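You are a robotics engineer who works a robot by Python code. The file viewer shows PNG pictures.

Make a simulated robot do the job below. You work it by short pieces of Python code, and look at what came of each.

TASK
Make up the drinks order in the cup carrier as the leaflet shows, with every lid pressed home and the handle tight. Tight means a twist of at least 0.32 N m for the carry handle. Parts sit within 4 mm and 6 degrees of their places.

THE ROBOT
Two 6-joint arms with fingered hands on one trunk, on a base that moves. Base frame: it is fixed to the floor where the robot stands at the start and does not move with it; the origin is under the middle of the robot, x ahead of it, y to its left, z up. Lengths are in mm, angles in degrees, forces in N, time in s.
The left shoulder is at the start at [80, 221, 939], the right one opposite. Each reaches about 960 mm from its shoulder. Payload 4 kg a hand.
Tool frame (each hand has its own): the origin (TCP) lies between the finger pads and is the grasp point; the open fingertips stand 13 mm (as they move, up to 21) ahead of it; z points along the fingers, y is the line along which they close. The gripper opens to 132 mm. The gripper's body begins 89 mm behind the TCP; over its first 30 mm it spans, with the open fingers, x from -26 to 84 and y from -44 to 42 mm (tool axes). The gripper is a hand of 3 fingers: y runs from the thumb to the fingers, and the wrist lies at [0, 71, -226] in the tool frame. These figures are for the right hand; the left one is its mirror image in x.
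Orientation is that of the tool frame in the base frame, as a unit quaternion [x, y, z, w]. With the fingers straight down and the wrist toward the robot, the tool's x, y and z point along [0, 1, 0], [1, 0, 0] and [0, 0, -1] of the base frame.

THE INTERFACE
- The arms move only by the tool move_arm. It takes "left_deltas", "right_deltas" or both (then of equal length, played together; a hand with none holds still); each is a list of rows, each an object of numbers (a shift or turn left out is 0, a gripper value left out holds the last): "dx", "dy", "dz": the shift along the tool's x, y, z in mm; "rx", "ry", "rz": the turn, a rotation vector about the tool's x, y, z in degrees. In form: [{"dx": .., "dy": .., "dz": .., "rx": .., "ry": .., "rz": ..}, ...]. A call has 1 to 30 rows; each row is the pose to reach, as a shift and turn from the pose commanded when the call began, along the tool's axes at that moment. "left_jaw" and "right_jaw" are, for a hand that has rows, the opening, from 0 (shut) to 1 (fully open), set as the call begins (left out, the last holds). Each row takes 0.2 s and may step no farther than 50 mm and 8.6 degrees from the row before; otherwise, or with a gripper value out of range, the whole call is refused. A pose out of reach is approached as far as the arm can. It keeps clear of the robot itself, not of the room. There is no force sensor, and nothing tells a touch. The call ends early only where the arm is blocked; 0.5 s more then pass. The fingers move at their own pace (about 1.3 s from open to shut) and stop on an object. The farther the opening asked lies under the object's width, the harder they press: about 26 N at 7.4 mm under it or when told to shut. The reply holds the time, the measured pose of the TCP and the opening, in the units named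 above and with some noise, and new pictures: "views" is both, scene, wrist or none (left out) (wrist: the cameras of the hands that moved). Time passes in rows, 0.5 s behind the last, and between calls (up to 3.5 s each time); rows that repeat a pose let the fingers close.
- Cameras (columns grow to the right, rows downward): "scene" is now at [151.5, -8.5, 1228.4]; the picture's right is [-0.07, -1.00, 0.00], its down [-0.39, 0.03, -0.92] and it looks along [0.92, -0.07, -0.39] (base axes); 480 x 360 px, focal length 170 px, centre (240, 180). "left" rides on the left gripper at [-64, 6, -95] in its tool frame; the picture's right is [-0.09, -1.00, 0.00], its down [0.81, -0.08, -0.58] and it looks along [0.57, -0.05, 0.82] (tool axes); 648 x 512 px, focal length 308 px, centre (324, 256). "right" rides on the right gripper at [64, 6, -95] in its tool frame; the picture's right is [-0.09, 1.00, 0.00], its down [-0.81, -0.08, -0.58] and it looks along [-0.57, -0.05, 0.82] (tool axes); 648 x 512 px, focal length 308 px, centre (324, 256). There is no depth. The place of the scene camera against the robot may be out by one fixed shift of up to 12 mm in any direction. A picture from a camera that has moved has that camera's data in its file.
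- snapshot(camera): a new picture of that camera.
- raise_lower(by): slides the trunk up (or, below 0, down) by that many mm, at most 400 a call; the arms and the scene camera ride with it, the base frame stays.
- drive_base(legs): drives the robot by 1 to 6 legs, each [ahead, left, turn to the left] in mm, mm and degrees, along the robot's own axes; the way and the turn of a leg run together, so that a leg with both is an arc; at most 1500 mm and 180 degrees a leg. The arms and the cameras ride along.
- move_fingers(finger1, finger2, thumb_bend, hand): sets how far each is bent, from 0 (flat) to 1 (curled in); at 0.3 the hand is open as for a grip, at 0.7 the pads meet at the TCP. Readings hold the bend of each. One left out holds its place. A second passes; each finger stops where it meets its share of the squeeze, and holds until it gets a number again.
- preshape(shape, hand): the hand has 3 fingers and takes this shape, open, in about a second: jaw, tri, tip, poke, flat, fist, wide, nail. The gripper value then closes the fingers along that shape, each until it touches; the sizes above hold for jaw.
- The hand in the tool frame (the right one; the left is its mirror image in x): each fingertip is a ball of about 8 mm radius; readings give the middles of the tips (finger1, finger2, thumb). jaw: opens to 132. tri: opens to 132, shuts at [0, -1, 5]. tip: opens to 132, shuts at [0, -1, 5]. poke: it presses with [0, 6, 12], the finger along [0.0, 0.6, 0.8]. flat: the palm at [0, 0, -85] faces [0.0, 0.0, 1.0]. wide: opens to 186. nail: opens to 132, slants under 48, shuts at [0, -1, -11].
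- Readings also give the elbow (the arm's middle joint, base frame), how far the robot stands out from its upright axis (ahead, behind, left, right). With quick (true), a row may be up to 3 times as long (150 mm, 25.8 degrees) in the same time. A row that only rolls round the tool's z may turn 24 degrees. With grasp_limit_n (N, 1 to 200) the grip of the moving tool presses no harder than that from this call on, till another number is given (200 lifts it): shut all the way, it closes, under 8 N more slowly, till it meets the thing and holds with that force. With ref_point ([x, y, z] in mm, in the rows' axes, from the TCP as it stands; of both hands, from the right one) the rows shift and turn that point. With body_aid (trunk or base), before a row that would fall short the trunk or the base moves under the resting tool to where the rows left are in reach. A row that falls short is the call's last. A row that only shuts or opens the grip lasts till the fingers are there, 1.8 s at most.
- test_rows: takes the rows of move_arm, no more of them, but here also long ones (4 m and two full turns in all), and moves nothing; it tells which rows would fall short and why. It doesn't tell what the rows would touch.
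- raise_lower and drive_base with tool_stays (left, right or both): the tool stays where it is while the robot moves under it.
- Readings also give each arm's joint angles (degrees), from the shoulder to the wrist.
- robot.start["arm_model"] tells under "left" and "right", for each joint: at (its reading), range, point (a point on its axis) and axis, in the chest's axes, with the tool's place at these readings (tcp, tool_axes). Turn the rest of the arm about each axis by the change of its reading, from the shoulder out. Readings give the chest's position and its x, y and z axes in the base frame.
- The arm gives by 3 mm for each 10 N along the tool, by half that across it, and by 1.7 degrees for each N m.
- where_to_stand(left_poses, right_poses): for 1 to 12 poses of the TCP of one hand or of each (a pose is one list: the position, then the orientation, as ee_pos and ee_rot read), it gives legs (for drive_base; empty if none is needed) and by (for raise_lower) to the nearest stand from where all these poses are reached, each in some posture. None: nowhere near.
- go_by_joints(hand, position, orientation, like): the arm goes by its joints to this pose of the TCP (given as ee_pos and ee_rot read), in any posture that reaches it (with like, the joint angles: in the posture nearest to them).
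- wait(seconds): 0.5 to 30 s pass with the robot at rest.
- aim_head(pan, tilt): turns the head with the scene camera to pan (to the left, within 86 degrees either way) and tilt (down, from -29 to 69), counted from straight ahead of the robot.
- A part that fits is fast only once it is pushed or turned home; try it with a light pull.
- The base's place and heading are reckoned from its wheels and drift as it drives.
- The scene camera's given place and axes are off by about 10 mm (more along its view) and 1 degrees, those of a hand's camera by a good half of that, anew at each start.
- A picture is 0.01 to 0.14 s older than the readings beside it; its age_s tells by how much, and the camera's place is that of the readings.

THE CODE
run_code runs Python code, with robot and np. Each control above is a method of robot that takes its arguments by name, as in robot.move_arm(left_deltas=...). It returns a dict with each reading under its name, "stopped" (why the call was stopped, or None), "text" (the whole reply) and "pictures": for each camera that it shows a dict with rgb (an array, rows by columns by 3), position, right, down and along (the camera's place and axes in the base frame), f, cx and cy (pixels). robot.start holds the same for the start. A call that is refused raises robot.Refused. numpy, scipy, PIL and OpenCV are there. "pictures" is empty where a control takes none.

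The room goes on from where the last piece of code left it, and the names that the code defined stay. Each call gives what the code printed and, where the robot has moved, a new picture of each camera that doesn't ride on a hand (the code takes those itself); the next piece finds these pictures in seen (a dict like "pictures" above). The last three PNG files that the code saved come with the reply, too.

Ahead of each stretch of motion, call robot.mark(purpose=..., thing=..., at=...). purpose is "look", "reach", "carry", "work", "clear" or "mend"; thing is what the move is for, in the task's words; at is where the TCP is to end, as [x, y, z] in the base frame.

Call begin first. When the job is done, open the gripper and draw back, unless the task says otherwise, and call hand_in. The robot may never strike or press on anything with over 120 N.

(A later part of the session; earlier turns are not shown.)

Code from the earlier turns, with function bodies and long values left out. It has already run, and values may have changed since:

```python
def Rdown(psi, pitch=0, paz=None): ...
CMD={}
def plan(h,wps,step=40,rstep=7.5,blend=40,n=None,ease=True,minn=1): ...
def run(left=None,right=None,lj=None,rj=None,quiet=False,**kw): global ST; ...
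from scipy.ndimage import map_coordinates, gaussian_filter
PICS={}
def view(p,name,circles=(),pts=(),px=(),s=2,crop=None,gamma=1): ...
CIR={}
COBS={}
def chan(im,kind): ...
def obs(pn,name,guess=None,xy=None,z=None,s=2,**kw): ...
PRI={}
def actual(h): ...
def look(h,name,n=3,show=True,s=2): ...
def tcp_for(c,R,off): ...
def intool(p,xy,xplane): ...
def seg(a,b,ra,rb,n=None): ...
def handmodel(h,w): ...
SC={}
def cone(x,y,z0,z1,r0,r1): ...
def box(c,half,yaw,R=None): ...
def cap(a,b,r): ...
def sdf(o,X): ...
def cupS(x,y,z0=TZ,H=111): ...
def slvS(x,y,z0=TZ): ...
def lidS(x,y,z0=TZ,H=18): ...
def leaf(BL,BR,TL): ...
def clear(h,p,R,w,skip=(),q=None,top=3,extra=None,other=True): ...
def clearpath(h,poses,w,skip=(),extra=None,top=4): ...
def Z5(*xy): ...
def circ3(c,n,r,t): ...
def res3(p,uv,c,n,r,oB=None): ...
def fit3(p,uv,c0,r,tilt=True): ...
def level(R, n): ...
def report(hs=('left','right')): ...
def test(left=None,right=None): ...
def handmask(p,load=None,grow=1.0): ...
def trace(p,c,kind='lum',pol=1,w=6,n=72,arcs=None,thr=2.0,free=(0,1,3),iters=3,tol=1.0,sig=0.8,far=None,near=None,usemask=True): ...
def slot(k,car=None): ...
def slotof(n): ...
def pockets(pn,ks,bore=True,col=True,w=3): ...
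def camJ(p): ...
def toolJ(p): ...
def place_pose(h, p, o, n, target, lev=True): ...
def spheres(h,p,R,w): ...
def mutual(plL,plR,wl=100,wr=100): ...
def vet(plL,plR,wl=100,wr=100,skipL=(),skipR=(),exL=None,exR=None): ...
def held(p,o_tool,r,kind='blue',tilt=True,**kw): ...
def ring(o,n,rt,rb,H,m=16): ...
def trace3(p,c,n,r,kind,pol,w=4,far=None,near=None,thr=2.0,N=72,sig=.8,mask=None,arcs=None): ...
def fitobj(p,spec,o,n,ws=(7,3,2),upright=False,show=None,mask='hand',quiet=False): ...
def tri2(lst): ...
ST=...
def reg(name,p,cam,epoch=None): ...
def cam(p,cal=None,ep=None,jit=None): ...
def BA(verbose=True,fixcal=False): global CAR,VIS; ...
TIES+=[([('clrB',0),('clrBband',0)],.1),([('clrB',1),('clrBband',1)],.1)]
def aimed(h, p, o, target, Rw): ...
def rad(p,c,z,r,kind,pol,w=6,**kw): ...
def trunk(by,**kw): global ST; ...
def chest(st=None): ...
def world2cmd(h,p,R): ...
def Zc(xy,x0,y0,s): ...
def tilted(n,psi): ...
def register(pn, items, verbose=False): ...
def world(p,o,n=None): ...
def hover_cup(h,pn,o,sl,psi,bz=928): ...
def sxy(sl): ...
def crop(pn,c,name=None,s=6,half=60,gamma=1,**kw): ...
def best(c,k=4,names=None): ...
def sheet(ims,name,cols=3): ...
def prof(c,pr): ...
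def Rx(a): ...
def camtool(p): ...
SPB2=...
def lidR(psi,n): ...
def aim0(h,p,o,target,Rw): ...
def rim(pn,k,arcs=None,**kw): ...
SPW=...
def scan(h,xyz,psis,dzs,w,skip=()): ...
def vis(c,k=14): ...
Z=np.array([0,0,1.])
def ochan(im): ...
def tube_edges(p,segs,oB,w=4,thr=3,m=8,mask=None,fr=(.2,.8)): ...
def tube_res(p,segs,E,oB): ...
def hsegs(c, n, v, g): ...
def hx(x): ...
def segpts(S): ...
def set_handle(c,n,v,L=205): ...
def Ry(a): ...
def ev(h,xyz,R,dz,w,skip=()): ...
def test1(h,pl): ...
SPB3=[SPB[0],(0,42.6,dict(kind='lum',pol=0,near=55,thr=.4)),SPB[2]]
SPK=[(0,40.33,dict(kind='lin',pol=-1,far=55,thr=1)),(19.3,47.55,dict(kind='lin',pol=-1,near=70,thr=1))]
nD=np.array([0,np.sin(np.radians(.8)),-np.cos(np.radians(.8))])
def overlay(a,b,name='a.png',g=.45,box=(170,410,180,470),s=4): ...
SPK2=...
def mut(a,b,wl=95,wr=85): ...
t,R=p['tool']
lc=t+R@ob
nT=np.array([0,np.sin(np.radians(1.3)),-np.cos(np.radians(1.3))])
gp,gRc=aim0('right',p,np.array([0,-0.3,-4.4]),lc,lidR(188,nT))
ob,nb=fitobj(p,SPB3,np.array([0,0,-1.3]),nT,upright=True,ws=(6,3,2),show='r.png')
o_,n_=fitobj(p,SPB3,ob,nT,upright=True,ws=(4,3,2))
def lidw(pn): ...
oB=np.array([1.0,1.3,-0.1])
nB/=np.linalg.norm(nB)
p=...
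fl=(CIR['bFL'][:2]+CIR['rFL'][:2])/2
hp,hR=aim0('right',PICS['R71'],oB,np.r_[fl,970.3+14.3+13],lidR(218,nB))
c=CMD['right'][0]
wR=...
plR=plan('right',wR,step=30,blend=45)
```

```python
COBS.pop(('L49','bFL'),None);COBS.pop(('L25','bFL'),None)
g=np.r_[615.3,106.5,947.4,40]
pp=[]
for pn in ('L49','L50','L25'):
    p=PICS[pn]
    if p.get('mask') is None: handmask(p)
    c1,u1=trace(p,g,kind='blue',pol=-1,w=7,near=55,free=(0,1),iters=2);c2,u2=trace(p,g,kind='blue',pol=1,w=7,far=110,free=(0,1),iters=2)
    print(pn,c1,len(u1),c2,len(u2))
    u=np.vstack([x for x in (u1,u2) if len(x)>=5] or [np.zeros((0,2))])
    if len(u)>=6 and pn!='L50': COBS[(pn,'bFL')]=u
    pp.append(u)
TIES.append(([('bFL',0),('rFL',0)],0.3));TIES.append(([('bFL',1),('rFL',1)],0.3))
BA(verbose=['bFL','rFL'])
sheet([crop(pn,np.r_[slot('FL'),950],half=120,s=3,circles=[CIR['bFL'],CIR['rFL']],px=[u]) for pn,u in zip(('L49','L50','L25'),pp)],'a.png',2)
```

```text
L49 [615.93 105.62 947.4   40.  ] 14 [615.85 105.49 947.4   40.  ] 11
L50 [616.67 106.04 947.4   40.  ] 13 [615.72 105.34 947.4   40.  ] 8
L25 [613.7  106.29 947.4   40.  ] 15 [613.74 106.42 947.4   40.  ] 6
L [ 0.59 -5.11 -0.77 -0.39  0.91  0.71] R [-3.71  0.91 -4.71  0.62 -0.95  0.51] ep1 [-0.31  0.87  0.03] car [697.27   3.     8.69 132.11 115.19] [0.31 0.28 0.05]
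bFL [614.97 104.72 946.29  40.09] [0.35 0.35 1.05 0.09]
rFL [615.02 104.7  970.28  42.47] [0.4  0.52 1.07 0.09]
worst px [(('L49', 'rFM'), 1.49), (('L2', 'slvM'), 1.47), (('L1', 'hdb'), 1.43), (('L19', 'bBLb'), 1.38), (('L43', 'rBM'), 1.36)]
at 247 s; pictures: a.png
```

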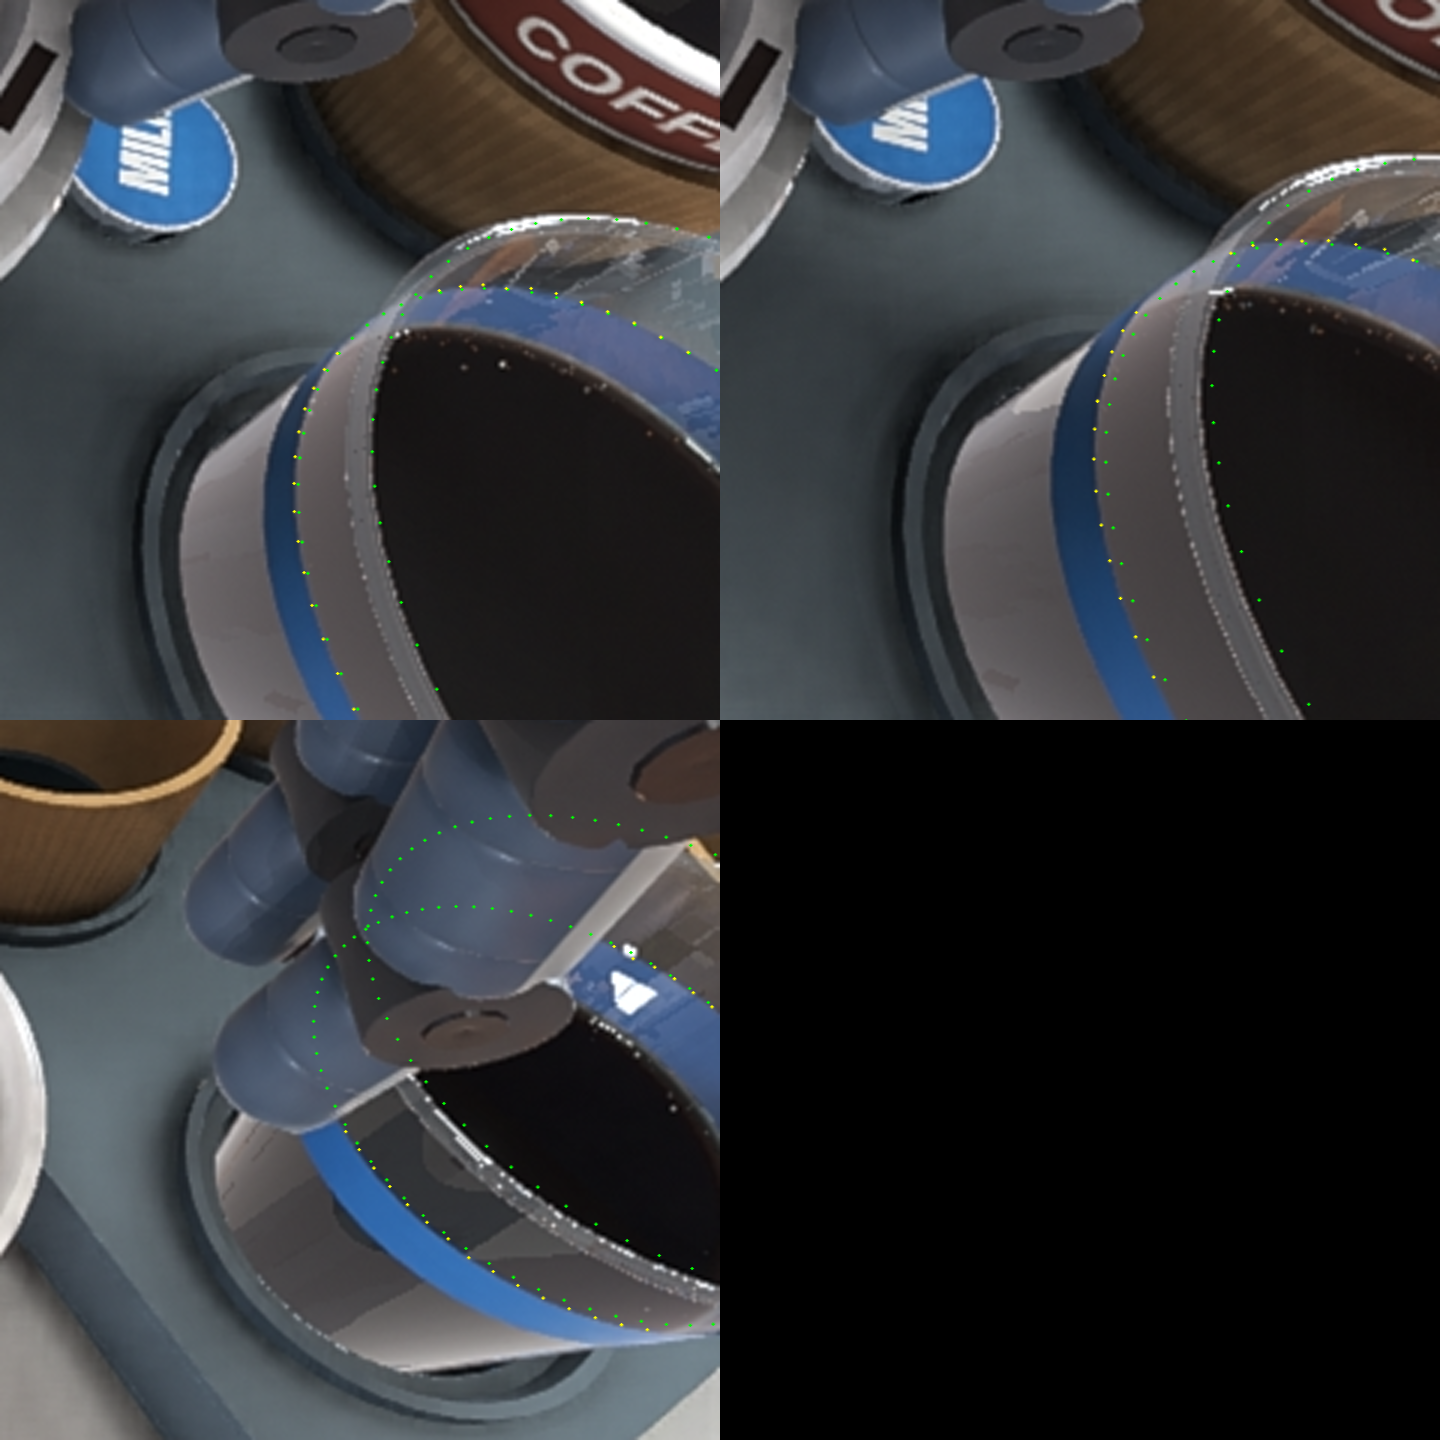

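```python
fl=np.array([615.0,105.0])
hp,hR=aim0('right',PICS['R71'],oB,np.r_[fl,970.3+14.3+12],lidR(218,nB))
wR=[(c+[0,4,50],gRc),(np.array([715,-215,1010]),lidR(192,nB)),(np.array([690,-20,1018]),lidR(205,nB)),(hp+[0,0,14],hR),(hp,hR)]
plR=plan('right',wR,step=32,blend=45)
robot.mark(purpose='carry',thing='blue lid',at=[615.,105.,977.])
run(None,plR)
p=look('right','R72');o_,n_=fitobj(p,SPB3,oB,nB,upright=True,ws=(3,2,2));print(lidw('R72'),ST['right_fingertips'])
handmask(p,ring(oB,nB,46,46,14.3))
rim('R72','FM');obs('R72','creamLw',kind='blue',w=5,free=(0,1));obs('R72','colFL',kind='lum',pol=1,w=3,near=50,free=(0,1),usemask=False)
view(p,'r.png',circles=[CIR['rFM'],CIR['colFL'],CIR['creamLw']])
```

```text
right cmd [613.82 106.01 998.15] d cam [ 2.09  0.51 -2.23] d rd [ 1.98 -0.51 -3.85] rot d [-0.06 -0.26 -0.15] [-0.04 -0.28 -0.09] w 83.1 q [ -70.1   14.4   98.8  -24.7  -82.1 -142.7]
R72 centre [615.82 105.96 994.78] tilt [0. 0.] in tool [0.38 0.39 1.14] [  0.01   1.39 -99.99] pts [22, 21, 3] med 0.09
(np.float64(186.09), np.float64(400.97)) [[11.6, 51.0, 5.0], [-12.2, 50.0, 4.5], [-0.5, -52.2, 4.3]]
R72 rFM [633.87  -8.08 967.83  44.36] 20
R72 creamLw [689.99  58.36 903.55  18.03] 40
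R72 colFL [615.36 106.49 896.08  43.93] 17
at 251 s; pictures: scene, r.png
```

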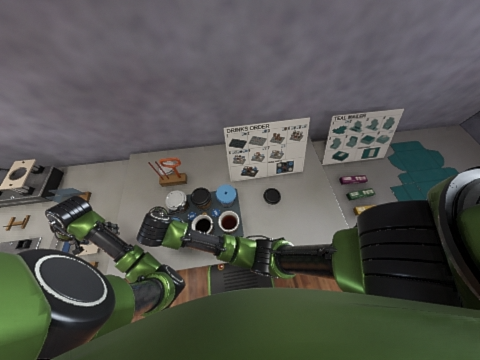

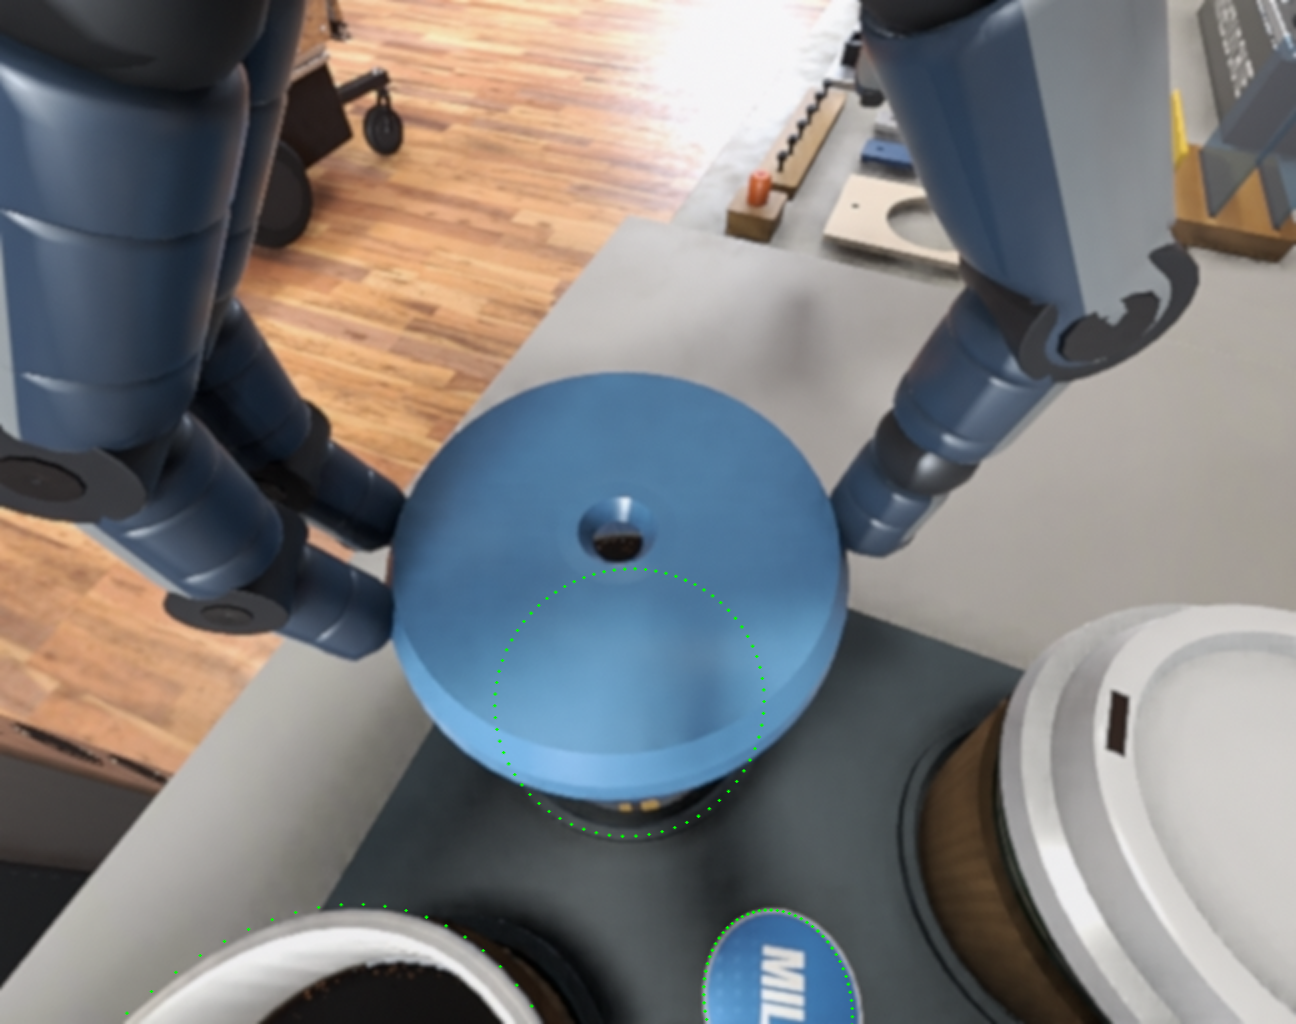

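```python
oB=np.array([.5,.6,.8])
tp,tR=aim0('right',PICS['R72'],oB,np.r_[616.0,104.6,975.5],level(PICS['R72']['tool'][1],nB))
robot.mark(purpose='work',thing='blue lid',at=[float(x) for x in tp])
run(None,[(tp+[0,0,z],tR) for z in (15,10,6,3,0)])
p=look('right','R73',show=False);o_,n_=fitobj(p,SPB3,oB,nB,upright=True,ws=(4,2,2));print(lidw('R73'))
if p['tool'][0][2]-o_[2]<979:
    run(None,[(tp+[0,0,-z],tR) for z in (2,4,6,7,7)],rj=0,grasp_limit_n=15)
    p=look('right','R74');o_,n_=fitobj(p,SPB3,o_,nB,upright=True,ws=(6,3,2));print(lidw('R74'),ST['right_fingertips'])
```

```text
right cmd [614.09 104.86 978.52] d cam [ 2.71  1.45 -0.25] d rd [ 0.81 -0.36 -1.82] rot d [ 0.11 -0.44 -0.24] [ 0.1  -0.38 -0.09] w 83.0 q [ -70.    13.6   96.7  -24.9  -79.4 -141.5]
R73 centre [616.66 105.85 977.75] tilt [-0.  0.] in tool [0.28 0.39 0.53] [ -0.06   1.07 -99.99] pts [22, 21, 4] med 0.15
(np.float64(185.0), np.float64(401.95))
right cmd [614.09 104.86 971.52] d cam [1.71 0.76 2.4 ] d rd [1.51 0.54 2.18] rot d [ 0.25 -0.42 -0.06] [ 0.21 -0.43  0.02] w 81.5 q [ -69.9   13.5   96.3  -24.9  -78.8 -141.3]
R74 centre [615.46 105.02 975.82] tilt [-0.  0.] in tool [ 0.27  0.65 -1.89] [  -0.27    0.94 -100.  ] pts [22, 20, 6] med 0.11
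(np.float64(181.09), np.float64(400.62)) [[11.6, 51.0, 5.0], [-12.2, 50.0, 4.5], [0.0, -52.1, 2.6]]
at 255 s; pictures: scene, r.png
```

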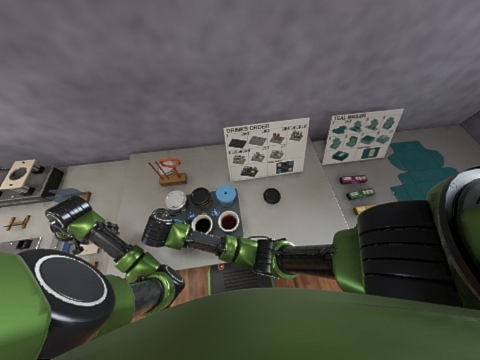

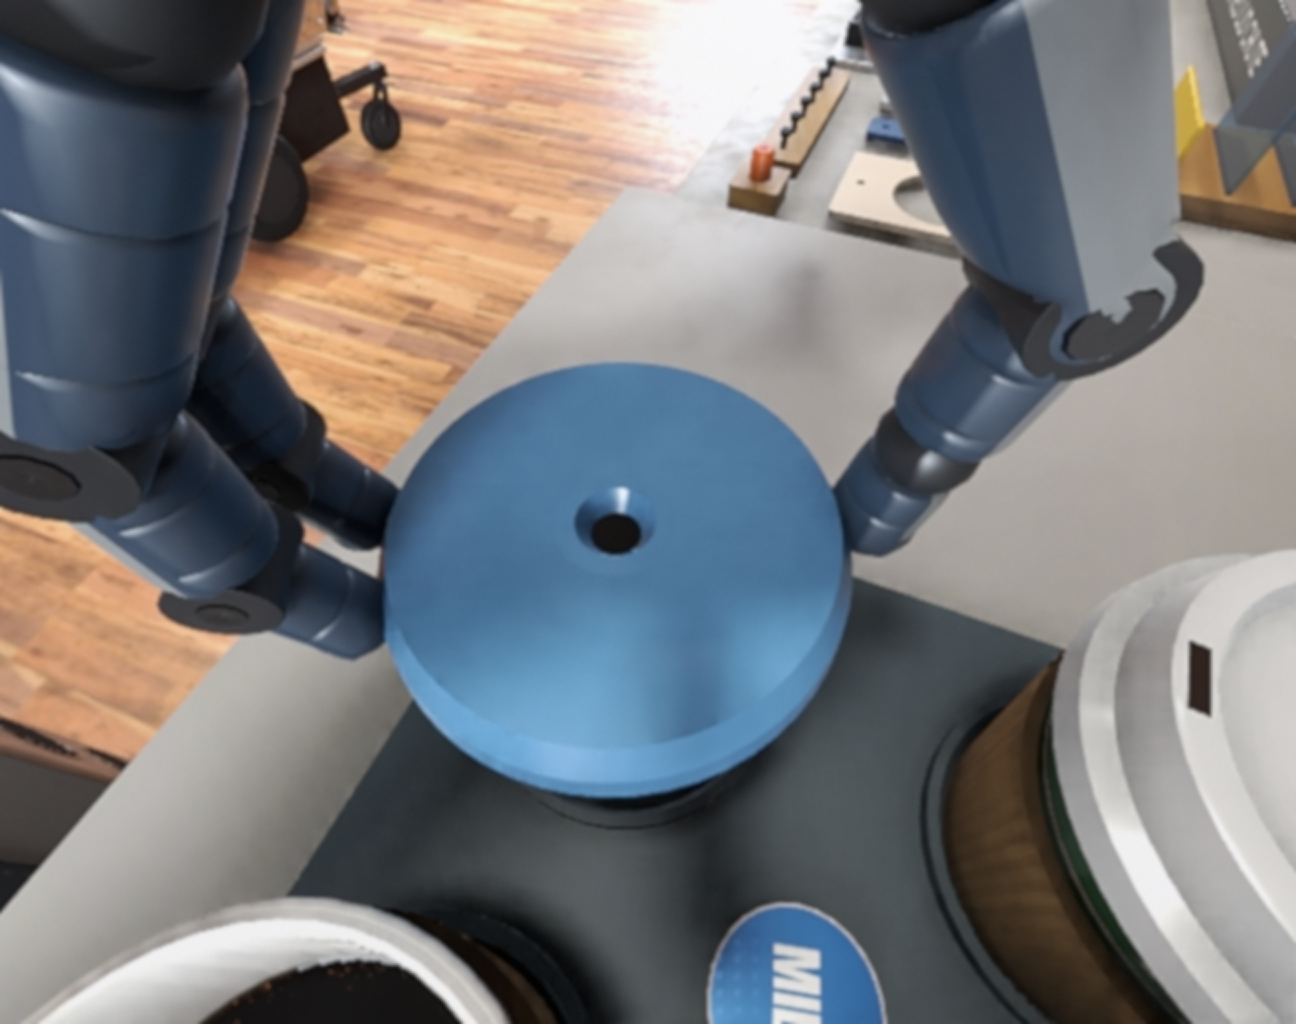

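```python
sh=np.array([0,1.0,0])
run(None,[(tp+[0,0,z],tR) for z in (-9,-10,-10,-5,0)]+[(tp+sh+[0,0,z],tR) for z in (5,10,15)])
p=look('right','R75');o_,n_=fitobj(p,SPB3,o_,nB,upright=True,ws=(6,3,2));print(lidw('R75'),ST['right_fingertips'])
sheet([view(PICS[k],None,crop=(270,230,350,300),s=8,gamma=.7) for k in ('R72','R75')]+[view(PICS[k],None,crop=(260,370,380,430),s=5,gamma=.6) for k in ('R72','R75')],'a.png',2)
```

```text
right cmd [614.09 105.86 993.52] d cam [ 0.72 -0.16 -3.3 ] d rd [ 0.81 -1.56 -2.52] rot d [-0.01 -0.51 -0.24] [-0.1  -0.28 -0.09] w 62.0 q [ -70.1   14.1   98.3  -24.7  -81.4 -142.4]
R75 centre [615.2  103.27 993.55] tilt [-0.  0.] in tool [ 2.66  0.53 -4.35] [  0.07   1.26 -99.99] pts [2, 6, 3] med 0.13
(np.float64(206.07), np.float64(410.16)) [[12.3, 40.1, 5.1], [-12.2, 39.5, 5.3], [-0.6, -40.3, 3.7]]
at 257 s; pictures: scene, r.png, a.png
```

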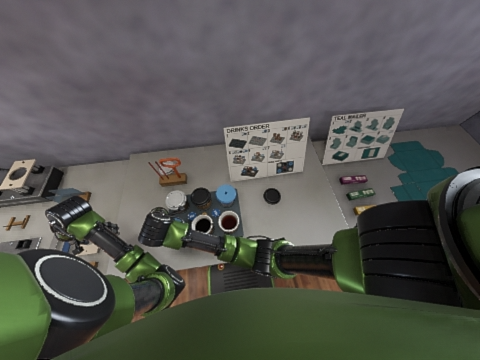

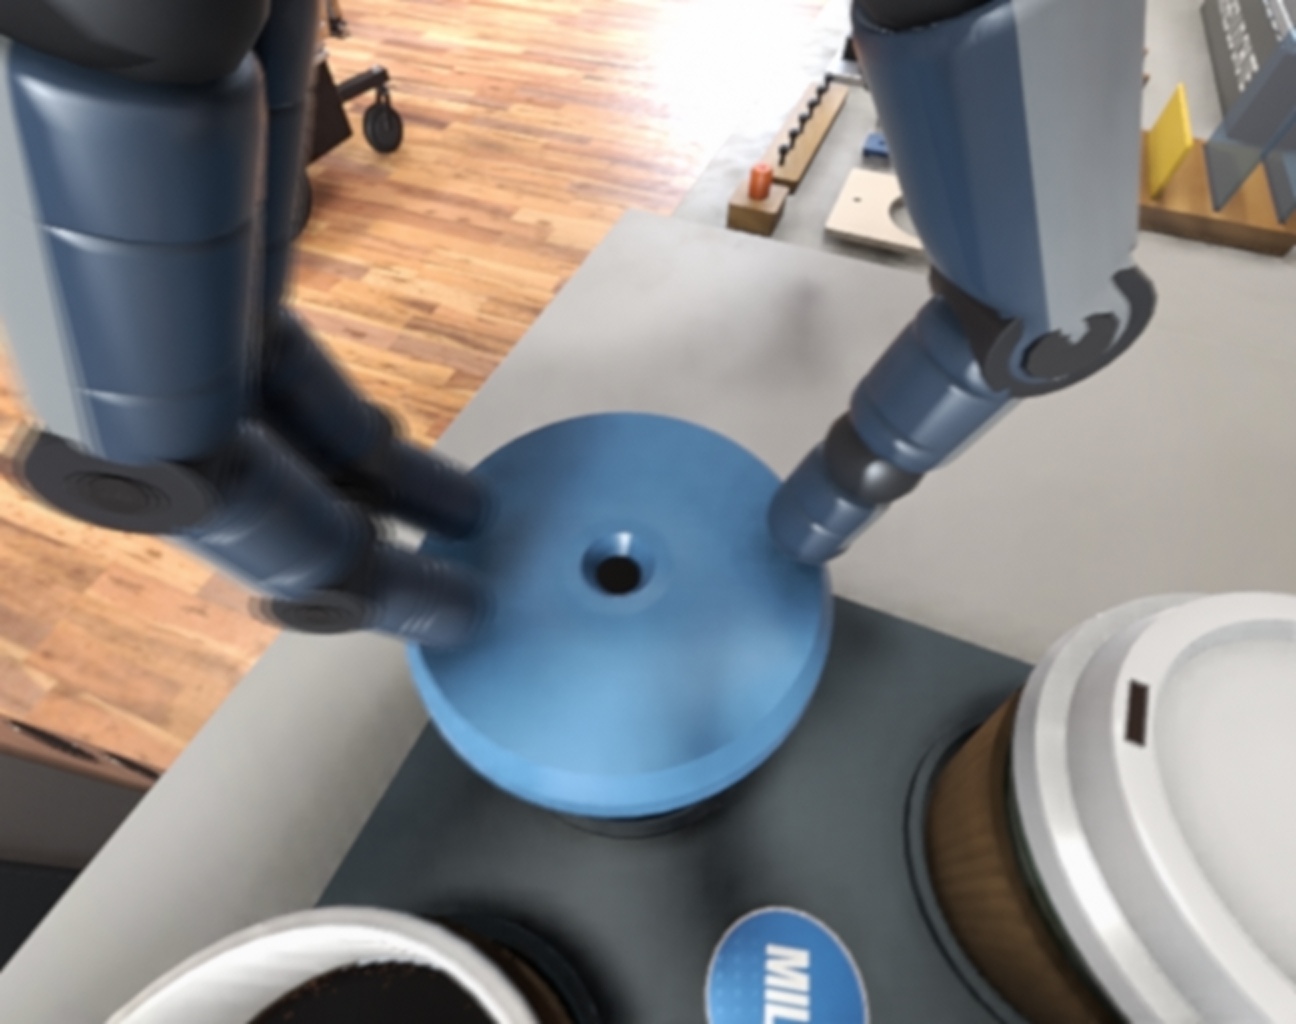

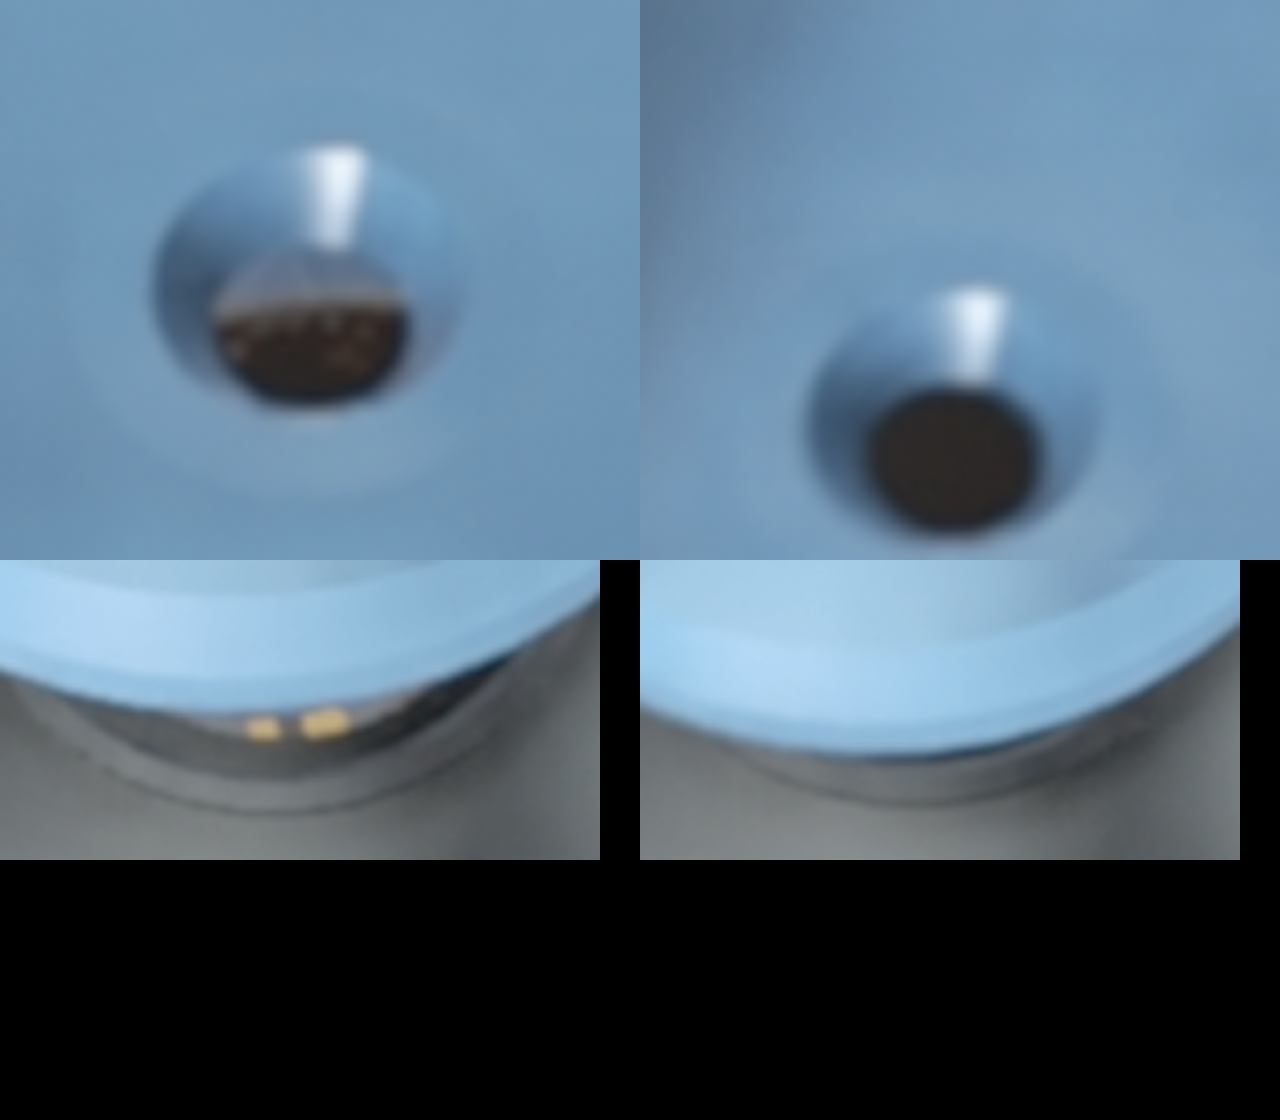

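```python
p=PICS['R75'];t,R=p['tool']
o1,n1=fitobj(p,SPB3,np.array([1,0.5,13.3]),nB,upright=True,ws=(6,3,2),show='r.png')
o2,n2=fitobj(p,SPB2,o1,nB,ws=(2,2))
c1,u1=trace(p,CIR['colFL'],kind='lum',pol=1,w=3,near=45,free=(0,1),usemask=False);print(c1,len(u1),CIR['colFL'])
c1,u1=trace(p,CIR['rFM'],kind='lin',pol=1,w=4,free=(0,1));print(c1-CIR['rFM'],len(u1))
c1,u1=trace(p,CIR['creamLw'],kind='blue',w=5,free=(0,1));print(c1-CIR['creamLw'],len(u1))
print(t,R.T@Z)
```

```text
R75 centre [613.84 104.39 975.15] tilt [-0.  0.] in tool [ 0.92  0.67 14.05] [  0.07   1.26 -99.99] pts [22, 21, 3] med 0.13
R75 centre [613.91 104.39 975.18] tilt [-0.21 -0.08] in tool [ 0.96  0.63 14.02] [ -0.05   1.64 -99.99] pts [20, 19, 26, 2] med 0.22
[614.17 106.44 896.08  43.93] 12 [614.57 106.88 896.08  43.93]
[-0.23 -0.52  0.    0.  ] 19
[-0.79 -1.02  0.    0.  ] 40
[613.94 105.65 989.19] [ 0.    0.01 -1.  ]
at 257 s; pictures: r.png
```

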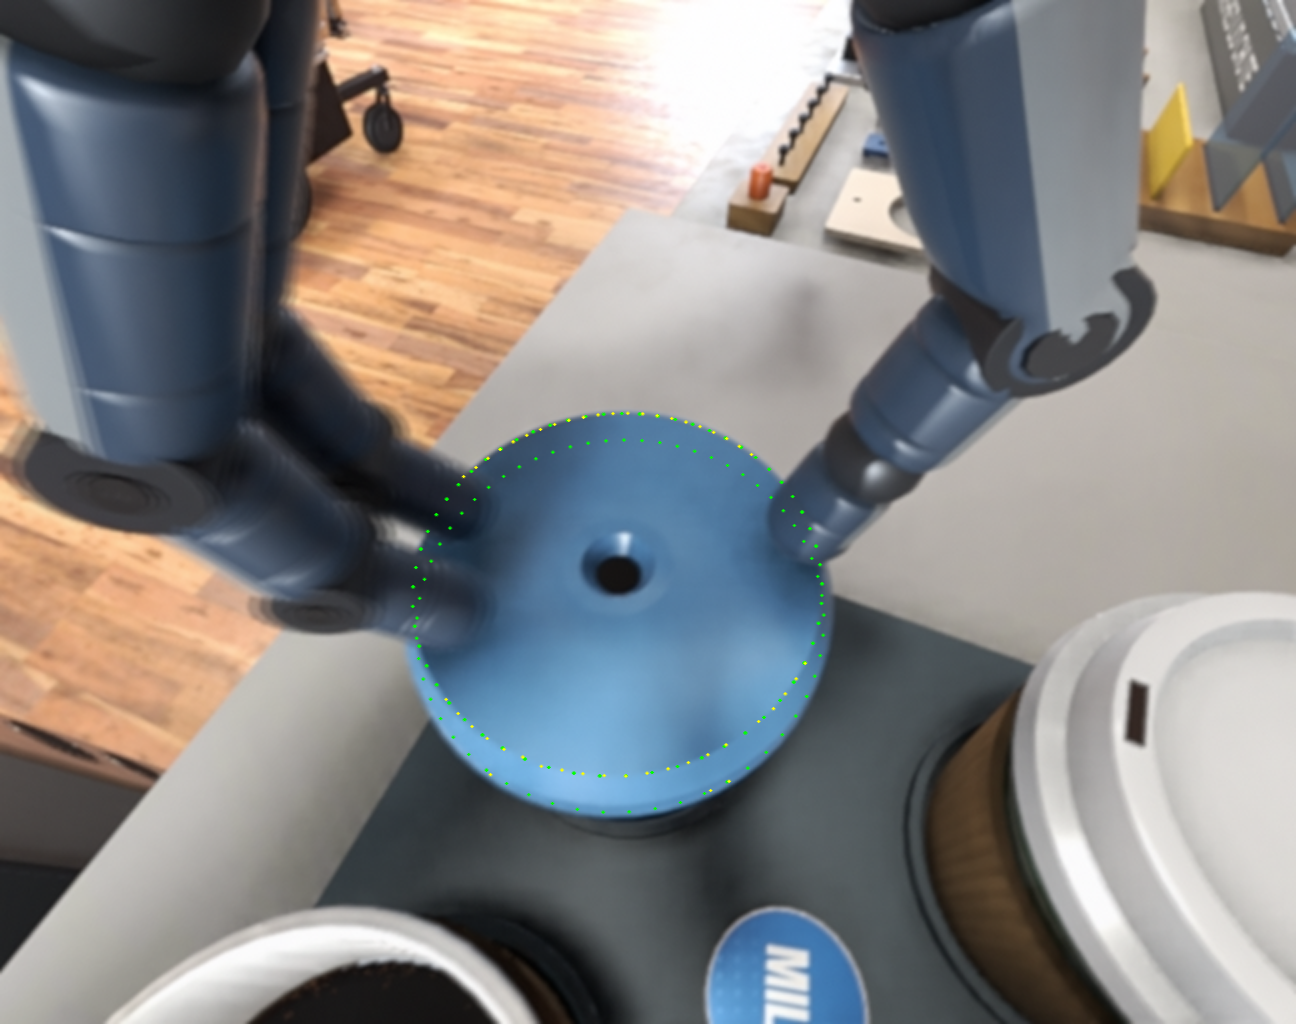

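```python
c=CMD['right'][0]+[0,-0.8,0]
robot.mark(purpose='work',thing='blue lid',at=[float(c[0]),float(c[1]),float(c[2]-11)])
run(None,[(c+[0,0,z],tR) for z in (0,-3,-6,-9,-11.5)],rj=0.46)
p=look('right','R76');o1,n1=fitobj(p,SPB3,o1,nB,upright=True,ws=(6,3,2));print(ST['right_fingertips'])
SC['lFL']=cone(614.6,105,962,977,46.2,45)
c=CMD['right'][0]
wR=[(c+[0,0,45],tR),(np.array([700,-60,1030]),Rdown(195)),(np.array([790,-290,1015]),Rdown(160)),(np.array([814,-339,900]),lidR(150,nD))]
plR=plan('right',wR,step=45,blend=40);print(len(plR))
vet(None,plR,95,100,skipR=('lFL','cFL'))
```

```text
right cmd [614.09 105.06 982.02] d cam [1.26 1.81 6.98] d rd [1.21 0.24 6.48] rot d [ 0.03  0.04 -0.08] [ 0.05  0.03 -0.09] w 61.0 q [ -69.8   14.4   97.6  -24.3  -81.1 -142.4]
R76 centre [614.61 105.6  976.29] tilt [-0. -0.] in tool [ 0.61  1.13 12.74] [ -0.47   1.82 -99.98] pts [22, 21, 3] med 0.20
[[12.4, 38.5, 4.8], [-12.2, 39.5, 5.3], [-0.6, -40.3, 3.7]]
15
right rows 15 worst err 0.0 min margin 16.2
right clearance [(21.1, 'blB', 'thumbT', 14), (34.2, 'lBM', 'thumbT', 3), (34.7, 'lBR', 'thumbT', 7), (39.0, 'lBL', 'thumbT', 0)]
between arms (np.float64(42.3), 0)
at 259 s; pictures: scene, r.png
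```

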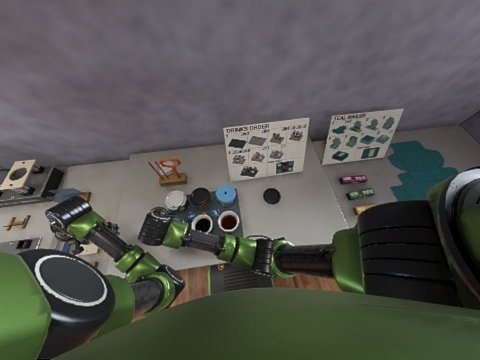

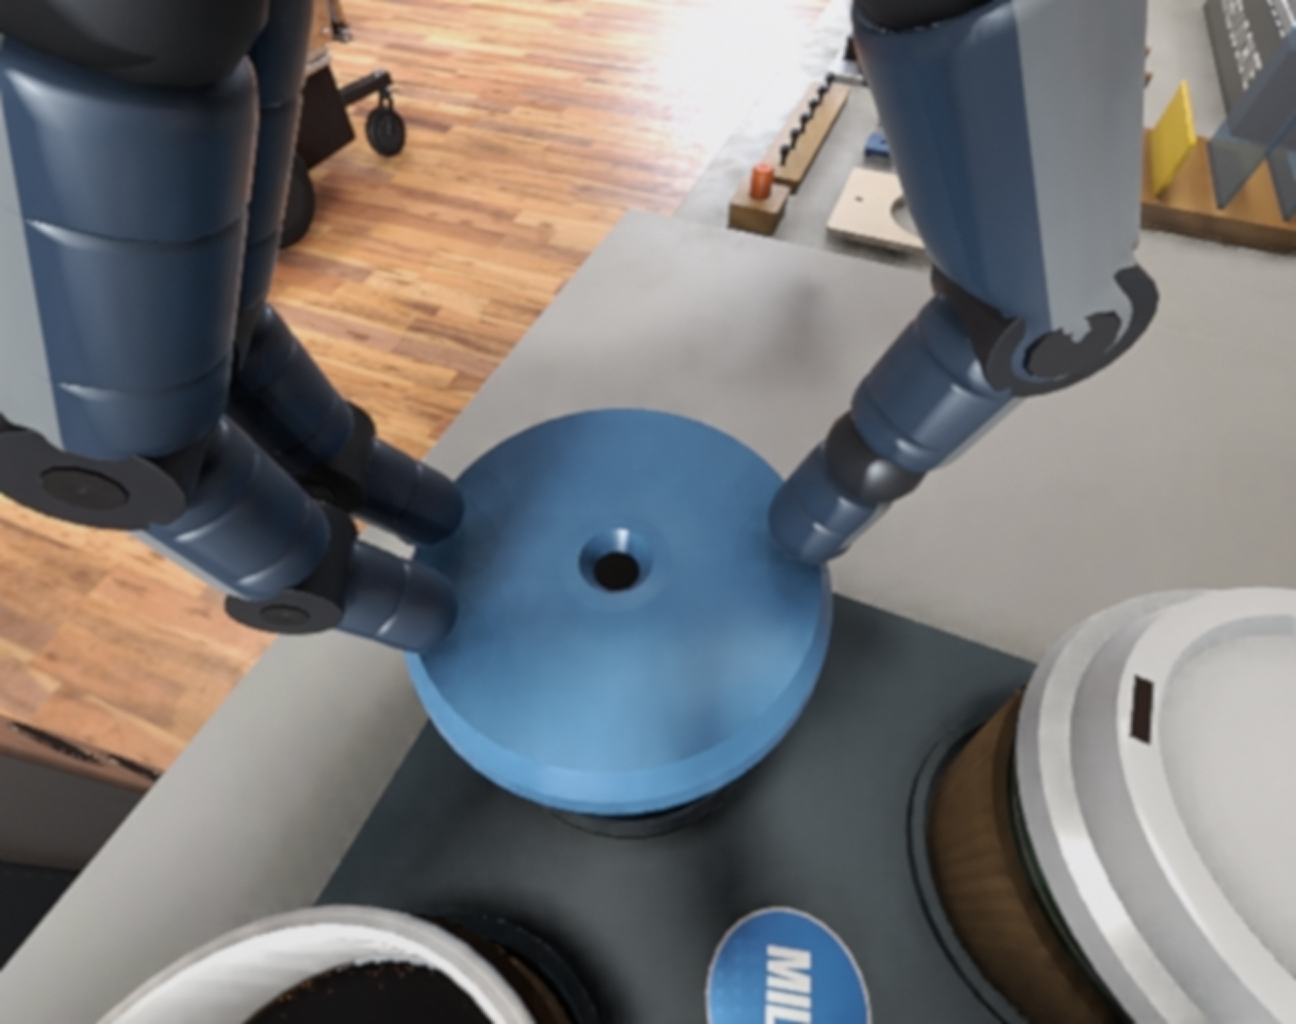

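```python
import inspect
for k,o in SC.items(): print(k,o)
print(SPK,SPK2,SPW,SPB3,nD)
for r in plR: print(np.round(r[0],1), round(np.degrees(np.arctan2(r[1][1,1],r[1][0,1])),1))
```

```text
table ('box', array([ 800. , -100. ,  835.5]), array([ 330., 1500.,   15.]), array([[ 0.99, -0.15,  0.  ],
       [ 0.15,  0.99,  0.  ],
       [ 0.  ,  0.  ,  1.  ]]))
carrier ('box', array([698.,   2., 870.]), array([121., 175.,  20.]), array([[ 0.99, -0.15,  0.  ],
       [ 0.15,  0.99,  0.  ],
       [ 0.  ,  0.  ,  1.  ]]))
block ('box', array([899., 197., 872.]), array([25., 71., 22.]), array([[ 0.99, -0.15,  0.  ],
       [ 0.15,  0.99,  0.  ],
       [ 0.  ,  0.  ,  1.  ]]))
wlB ('cone', 987, 259, 850.3, 869.6, 47.5, 42)
blB ('cone', 815.3, -339.5, 850.3, 869.6, 47.5, 42)
st1 ('cap', array([893.5, 250.1, 860. ]), array([ 893.7,  250.3, 1047. ]), 3.5)
st2 ('cap', array([897.9, 220.7, 860. ]), array([ 898.1,  220.7, 1047. ]), 3.5)
leaf1 ('box', array([1008.  , -309.12,  985.92]), array([209.55, 149.69,   3.  ]), array([[-0.17,  0.49,  0.85],
       [ 0.99,  0.08,  0.15],
       [ 0.  ,  0.87, -0.5 ]]))
leaf2 ('box', array([1166.02, -884.15,  923.5 ]), array([209.94, 153.3 ,   3.  ]), array([[ 0.17,  0.5 , -0.85],
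       [-0.99,  0.08, -0.14],
       [ 0.  ,  0.86,  0.5 ]]))
wall ('box', array([1237.92,  187.22, 1000.  ]), array([ 100., 2000., 1000.]), array([[ 0.99, -0.15,  0.  ],
       [ 0.15,  0.99,  0.  ],
       [ 0.  ,  0.  ,  1.  ]]))
creamR ('cone', np.float64(706.6966673882522), np.float64(-54.71663880650446), 880, 904, 15, 19)
creamL ('cone', np.float64(689.4369435179899), np.float64(58.74855159541104), 880, 904, 15, 19)
colFL ('cone', np.float64(614.3051755173374), np.float64(105.98148952503027), 885, 896.5, 44, 44)
colFM ('cone', np.float64(631.8223648171577), np.float64(-7.528980878215462), 885, 896.5, 44, 44)
colFR ('cone', np.float64(649.339554116978), np.float64(-121.0394512814612), 885, 896.5, 44, 44)
colBL ('cone', np.float64(744.5436111160768), np.float64(126.08017577301135), 885, 896.5, 44, 44)
colBM ('cone', np.float64(762.0608004158971), np.float64(12.569705369765616), 885, 896.5, 44, 44)
colBR ('cone', np.float64(779.5779897157174), np.float64(-100.94076503348012), 885, 896.5, 44, 44)
sFM ('cone', np.float64(631.8223648171577), np.float64(-7.528980878215462), 889.6, 944.6, 36, 44.5)
sBL ('cone', np.float64(744.5436111160768), np.float64(126.08017577301135), 889.6, 944.6, 36, 44.5)
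sFR ('cone', np.float64(649.339554116978), np.float64(-121.0394512814612), 889.6, 944.6, 36, 44.5)
sBM ('cone', np.float64(762.584846959795), np.float64(13.16286620819225), 889.6, 944.6, 36, 44.5)
cFL ('cone', np.float64(614.5203995217634), np.float64(106.79198142003136), 853, 969, 28, 43.5)
cFR ('cone', 650.3, -120.2, 853, 969.5, 30, 44.5)
cFM ('cone', 632.5, -7.2, 853, 969.5, 30, 44.5)
cBL ('cone', 745.2, 127, 853, 970, 30, 44.5)
cBR ('cone', 779.8, -100.5, 853, 962, 28, 43.2)
cBM ('cone', 762.5, 13.2, 853, 970, 30, 44.5)
lBR ('cone', 779.8, -100.5, 962.5, 977, 46.2, 45)
lBL ('cone', 745.5, 126, 962, 981.5, 47.5, 42)
hl0 ('cap', array([ 914.27,  121.73, 1055.22]), array([ 902.02,  201.17, 1055.18]), 6)
hl1 ('cap', array([ 914.27,  121.73, 1055.22]), array([ 914.14,  121.69, 1015.26]), 6)
hl2 ('cap', array([ 902.02,  201.17, 1055.18]), array([ 901.89,  201.13, 1015.22]), 6)
hl3 ('cap', array([ 914.14,  121.69, 1015.26]), array([907.95, 161.39, 995.28]), 6)
hl4 ('cap', array([ 901.89,  201.13, 1015.22]), array([907.95, 161.39, 995.28]), 6)
hstem ('cap', array([907.95, 161.39, 995.28]), array([907.53, 161.26, 865.2 ]), 7)
lBM ('cone', 763.4, 13.4, 962, 982, 47.5, 42)
lFL ('cone', 614.6, 105, 962, 977, 46.2, 45)
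[(0, 40.33, {'kind': 'lin', 'pol': -1, 'far': 55, 'thr': 1}), (19.3, 47.55, {'kind': 'lin', 'pol': -1, 'near': 70, 'thr': 1})] [(0, 40.33, {'kind': 'lin', 'pol': -1, 'far': 55, 'thr': 1}), (0, 34.5, {'kind': 'lum', 'pol': -1, 'arcs': [(60, 180)], 'thr': 1}), (19.3, 47.55, {'kind': 'lin', 'pol': -1, 'arcs': [(105, 140)], 'thr': 1})] [(0, 40.33, {'kind': 'lin', 'pol': 1, 'far': 60, 'thr': 1}), (0, 34.5, {'kind': 'lin', 'pol': -1, 'near': 55, 'thr': 1}), (19.3, 47.55, {'kind': 'lin', 'pol': 1, 'near': 65, 'thr': 1})] [(0, 42.6, {'kind': 'blue', 'pol': 1, 'far': 55}), (0, 42.6, {'kind': 'lum', 'pol': 0, 'near': 55, 'thr': 0.4}), (14.2, 46.2, {'kind': 'blue', 'pol': 1, 'near': 40})] [ 0.    0.01 -1.  ]
[ 614.1  105.1 1001.4] -141.9
[ 625.3   83.5 1025.4] -144.9
[ 645.1   45.6 1028.1] -150.2
[ 664.9    7.4 1028.8] -155.6
[ 684.7  -30.8 1029.4] -160.9
[ 703.1  -69.7 1029. ] -166.5
[ 719.4 -109.5 1026.8] -172.5
[ 735.  -149.5 1024.2] -178.6
[ 750.7 -189.5 1021.6] 175.3
[ 766.3 -229.5 1018.9] 169.2
[ 781.9 -269.2 1014.3] 163.1
[ 795.1 -300.2  989. ] 157.9
[ 803.5 -317.5  950.5] 154.4
[ 810.3 -331.5  917.5] 151.5
[ 814. -339.  900.] 150.0
at 259 s; pictures: none, as the robot has not moved
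```

```python
robot.mark(purpose='clear',thing='blue lid',at=[625.0,83.5,1025.0])
run(None,plR[:2])
p=look('right','R77',show=False)
robot.mark(purpose='reach',thing='black lid',at=[815.3,-339.5,866.0])
run(None,plR[2:],rj=0.77)
p2=look('right','R78')
view(p,'a.png',s=2)
print(ST['right_grip_width'])
```

```text
right cmd [ 625.28   83.55 1025.38] d cam [ 1.49  0.39 -2.92] d rd [ 1.42 -0.45 -3.78] rot d [-0.26 -0.16 -0.2 ] [-0.27 -0.1  -0.14] w 60.6 q [ -68.3   13.4  105.   -25.   -87.5 -143.9]
right cmd [ 814. -339.  900.] d cam [ 0.13  0.16 -0.3 ] d rd [ 0.2 -0.4 -2.1] rot d [-0.02 -0.3   0.01] [-0.02 -0.21  0.1 ] w 100.7 q [  -7.5  -13.2  113.3  -28.6  -72.6 -131.9]
100.7
at 264 s; pictures: scene, r.png, a.png
```

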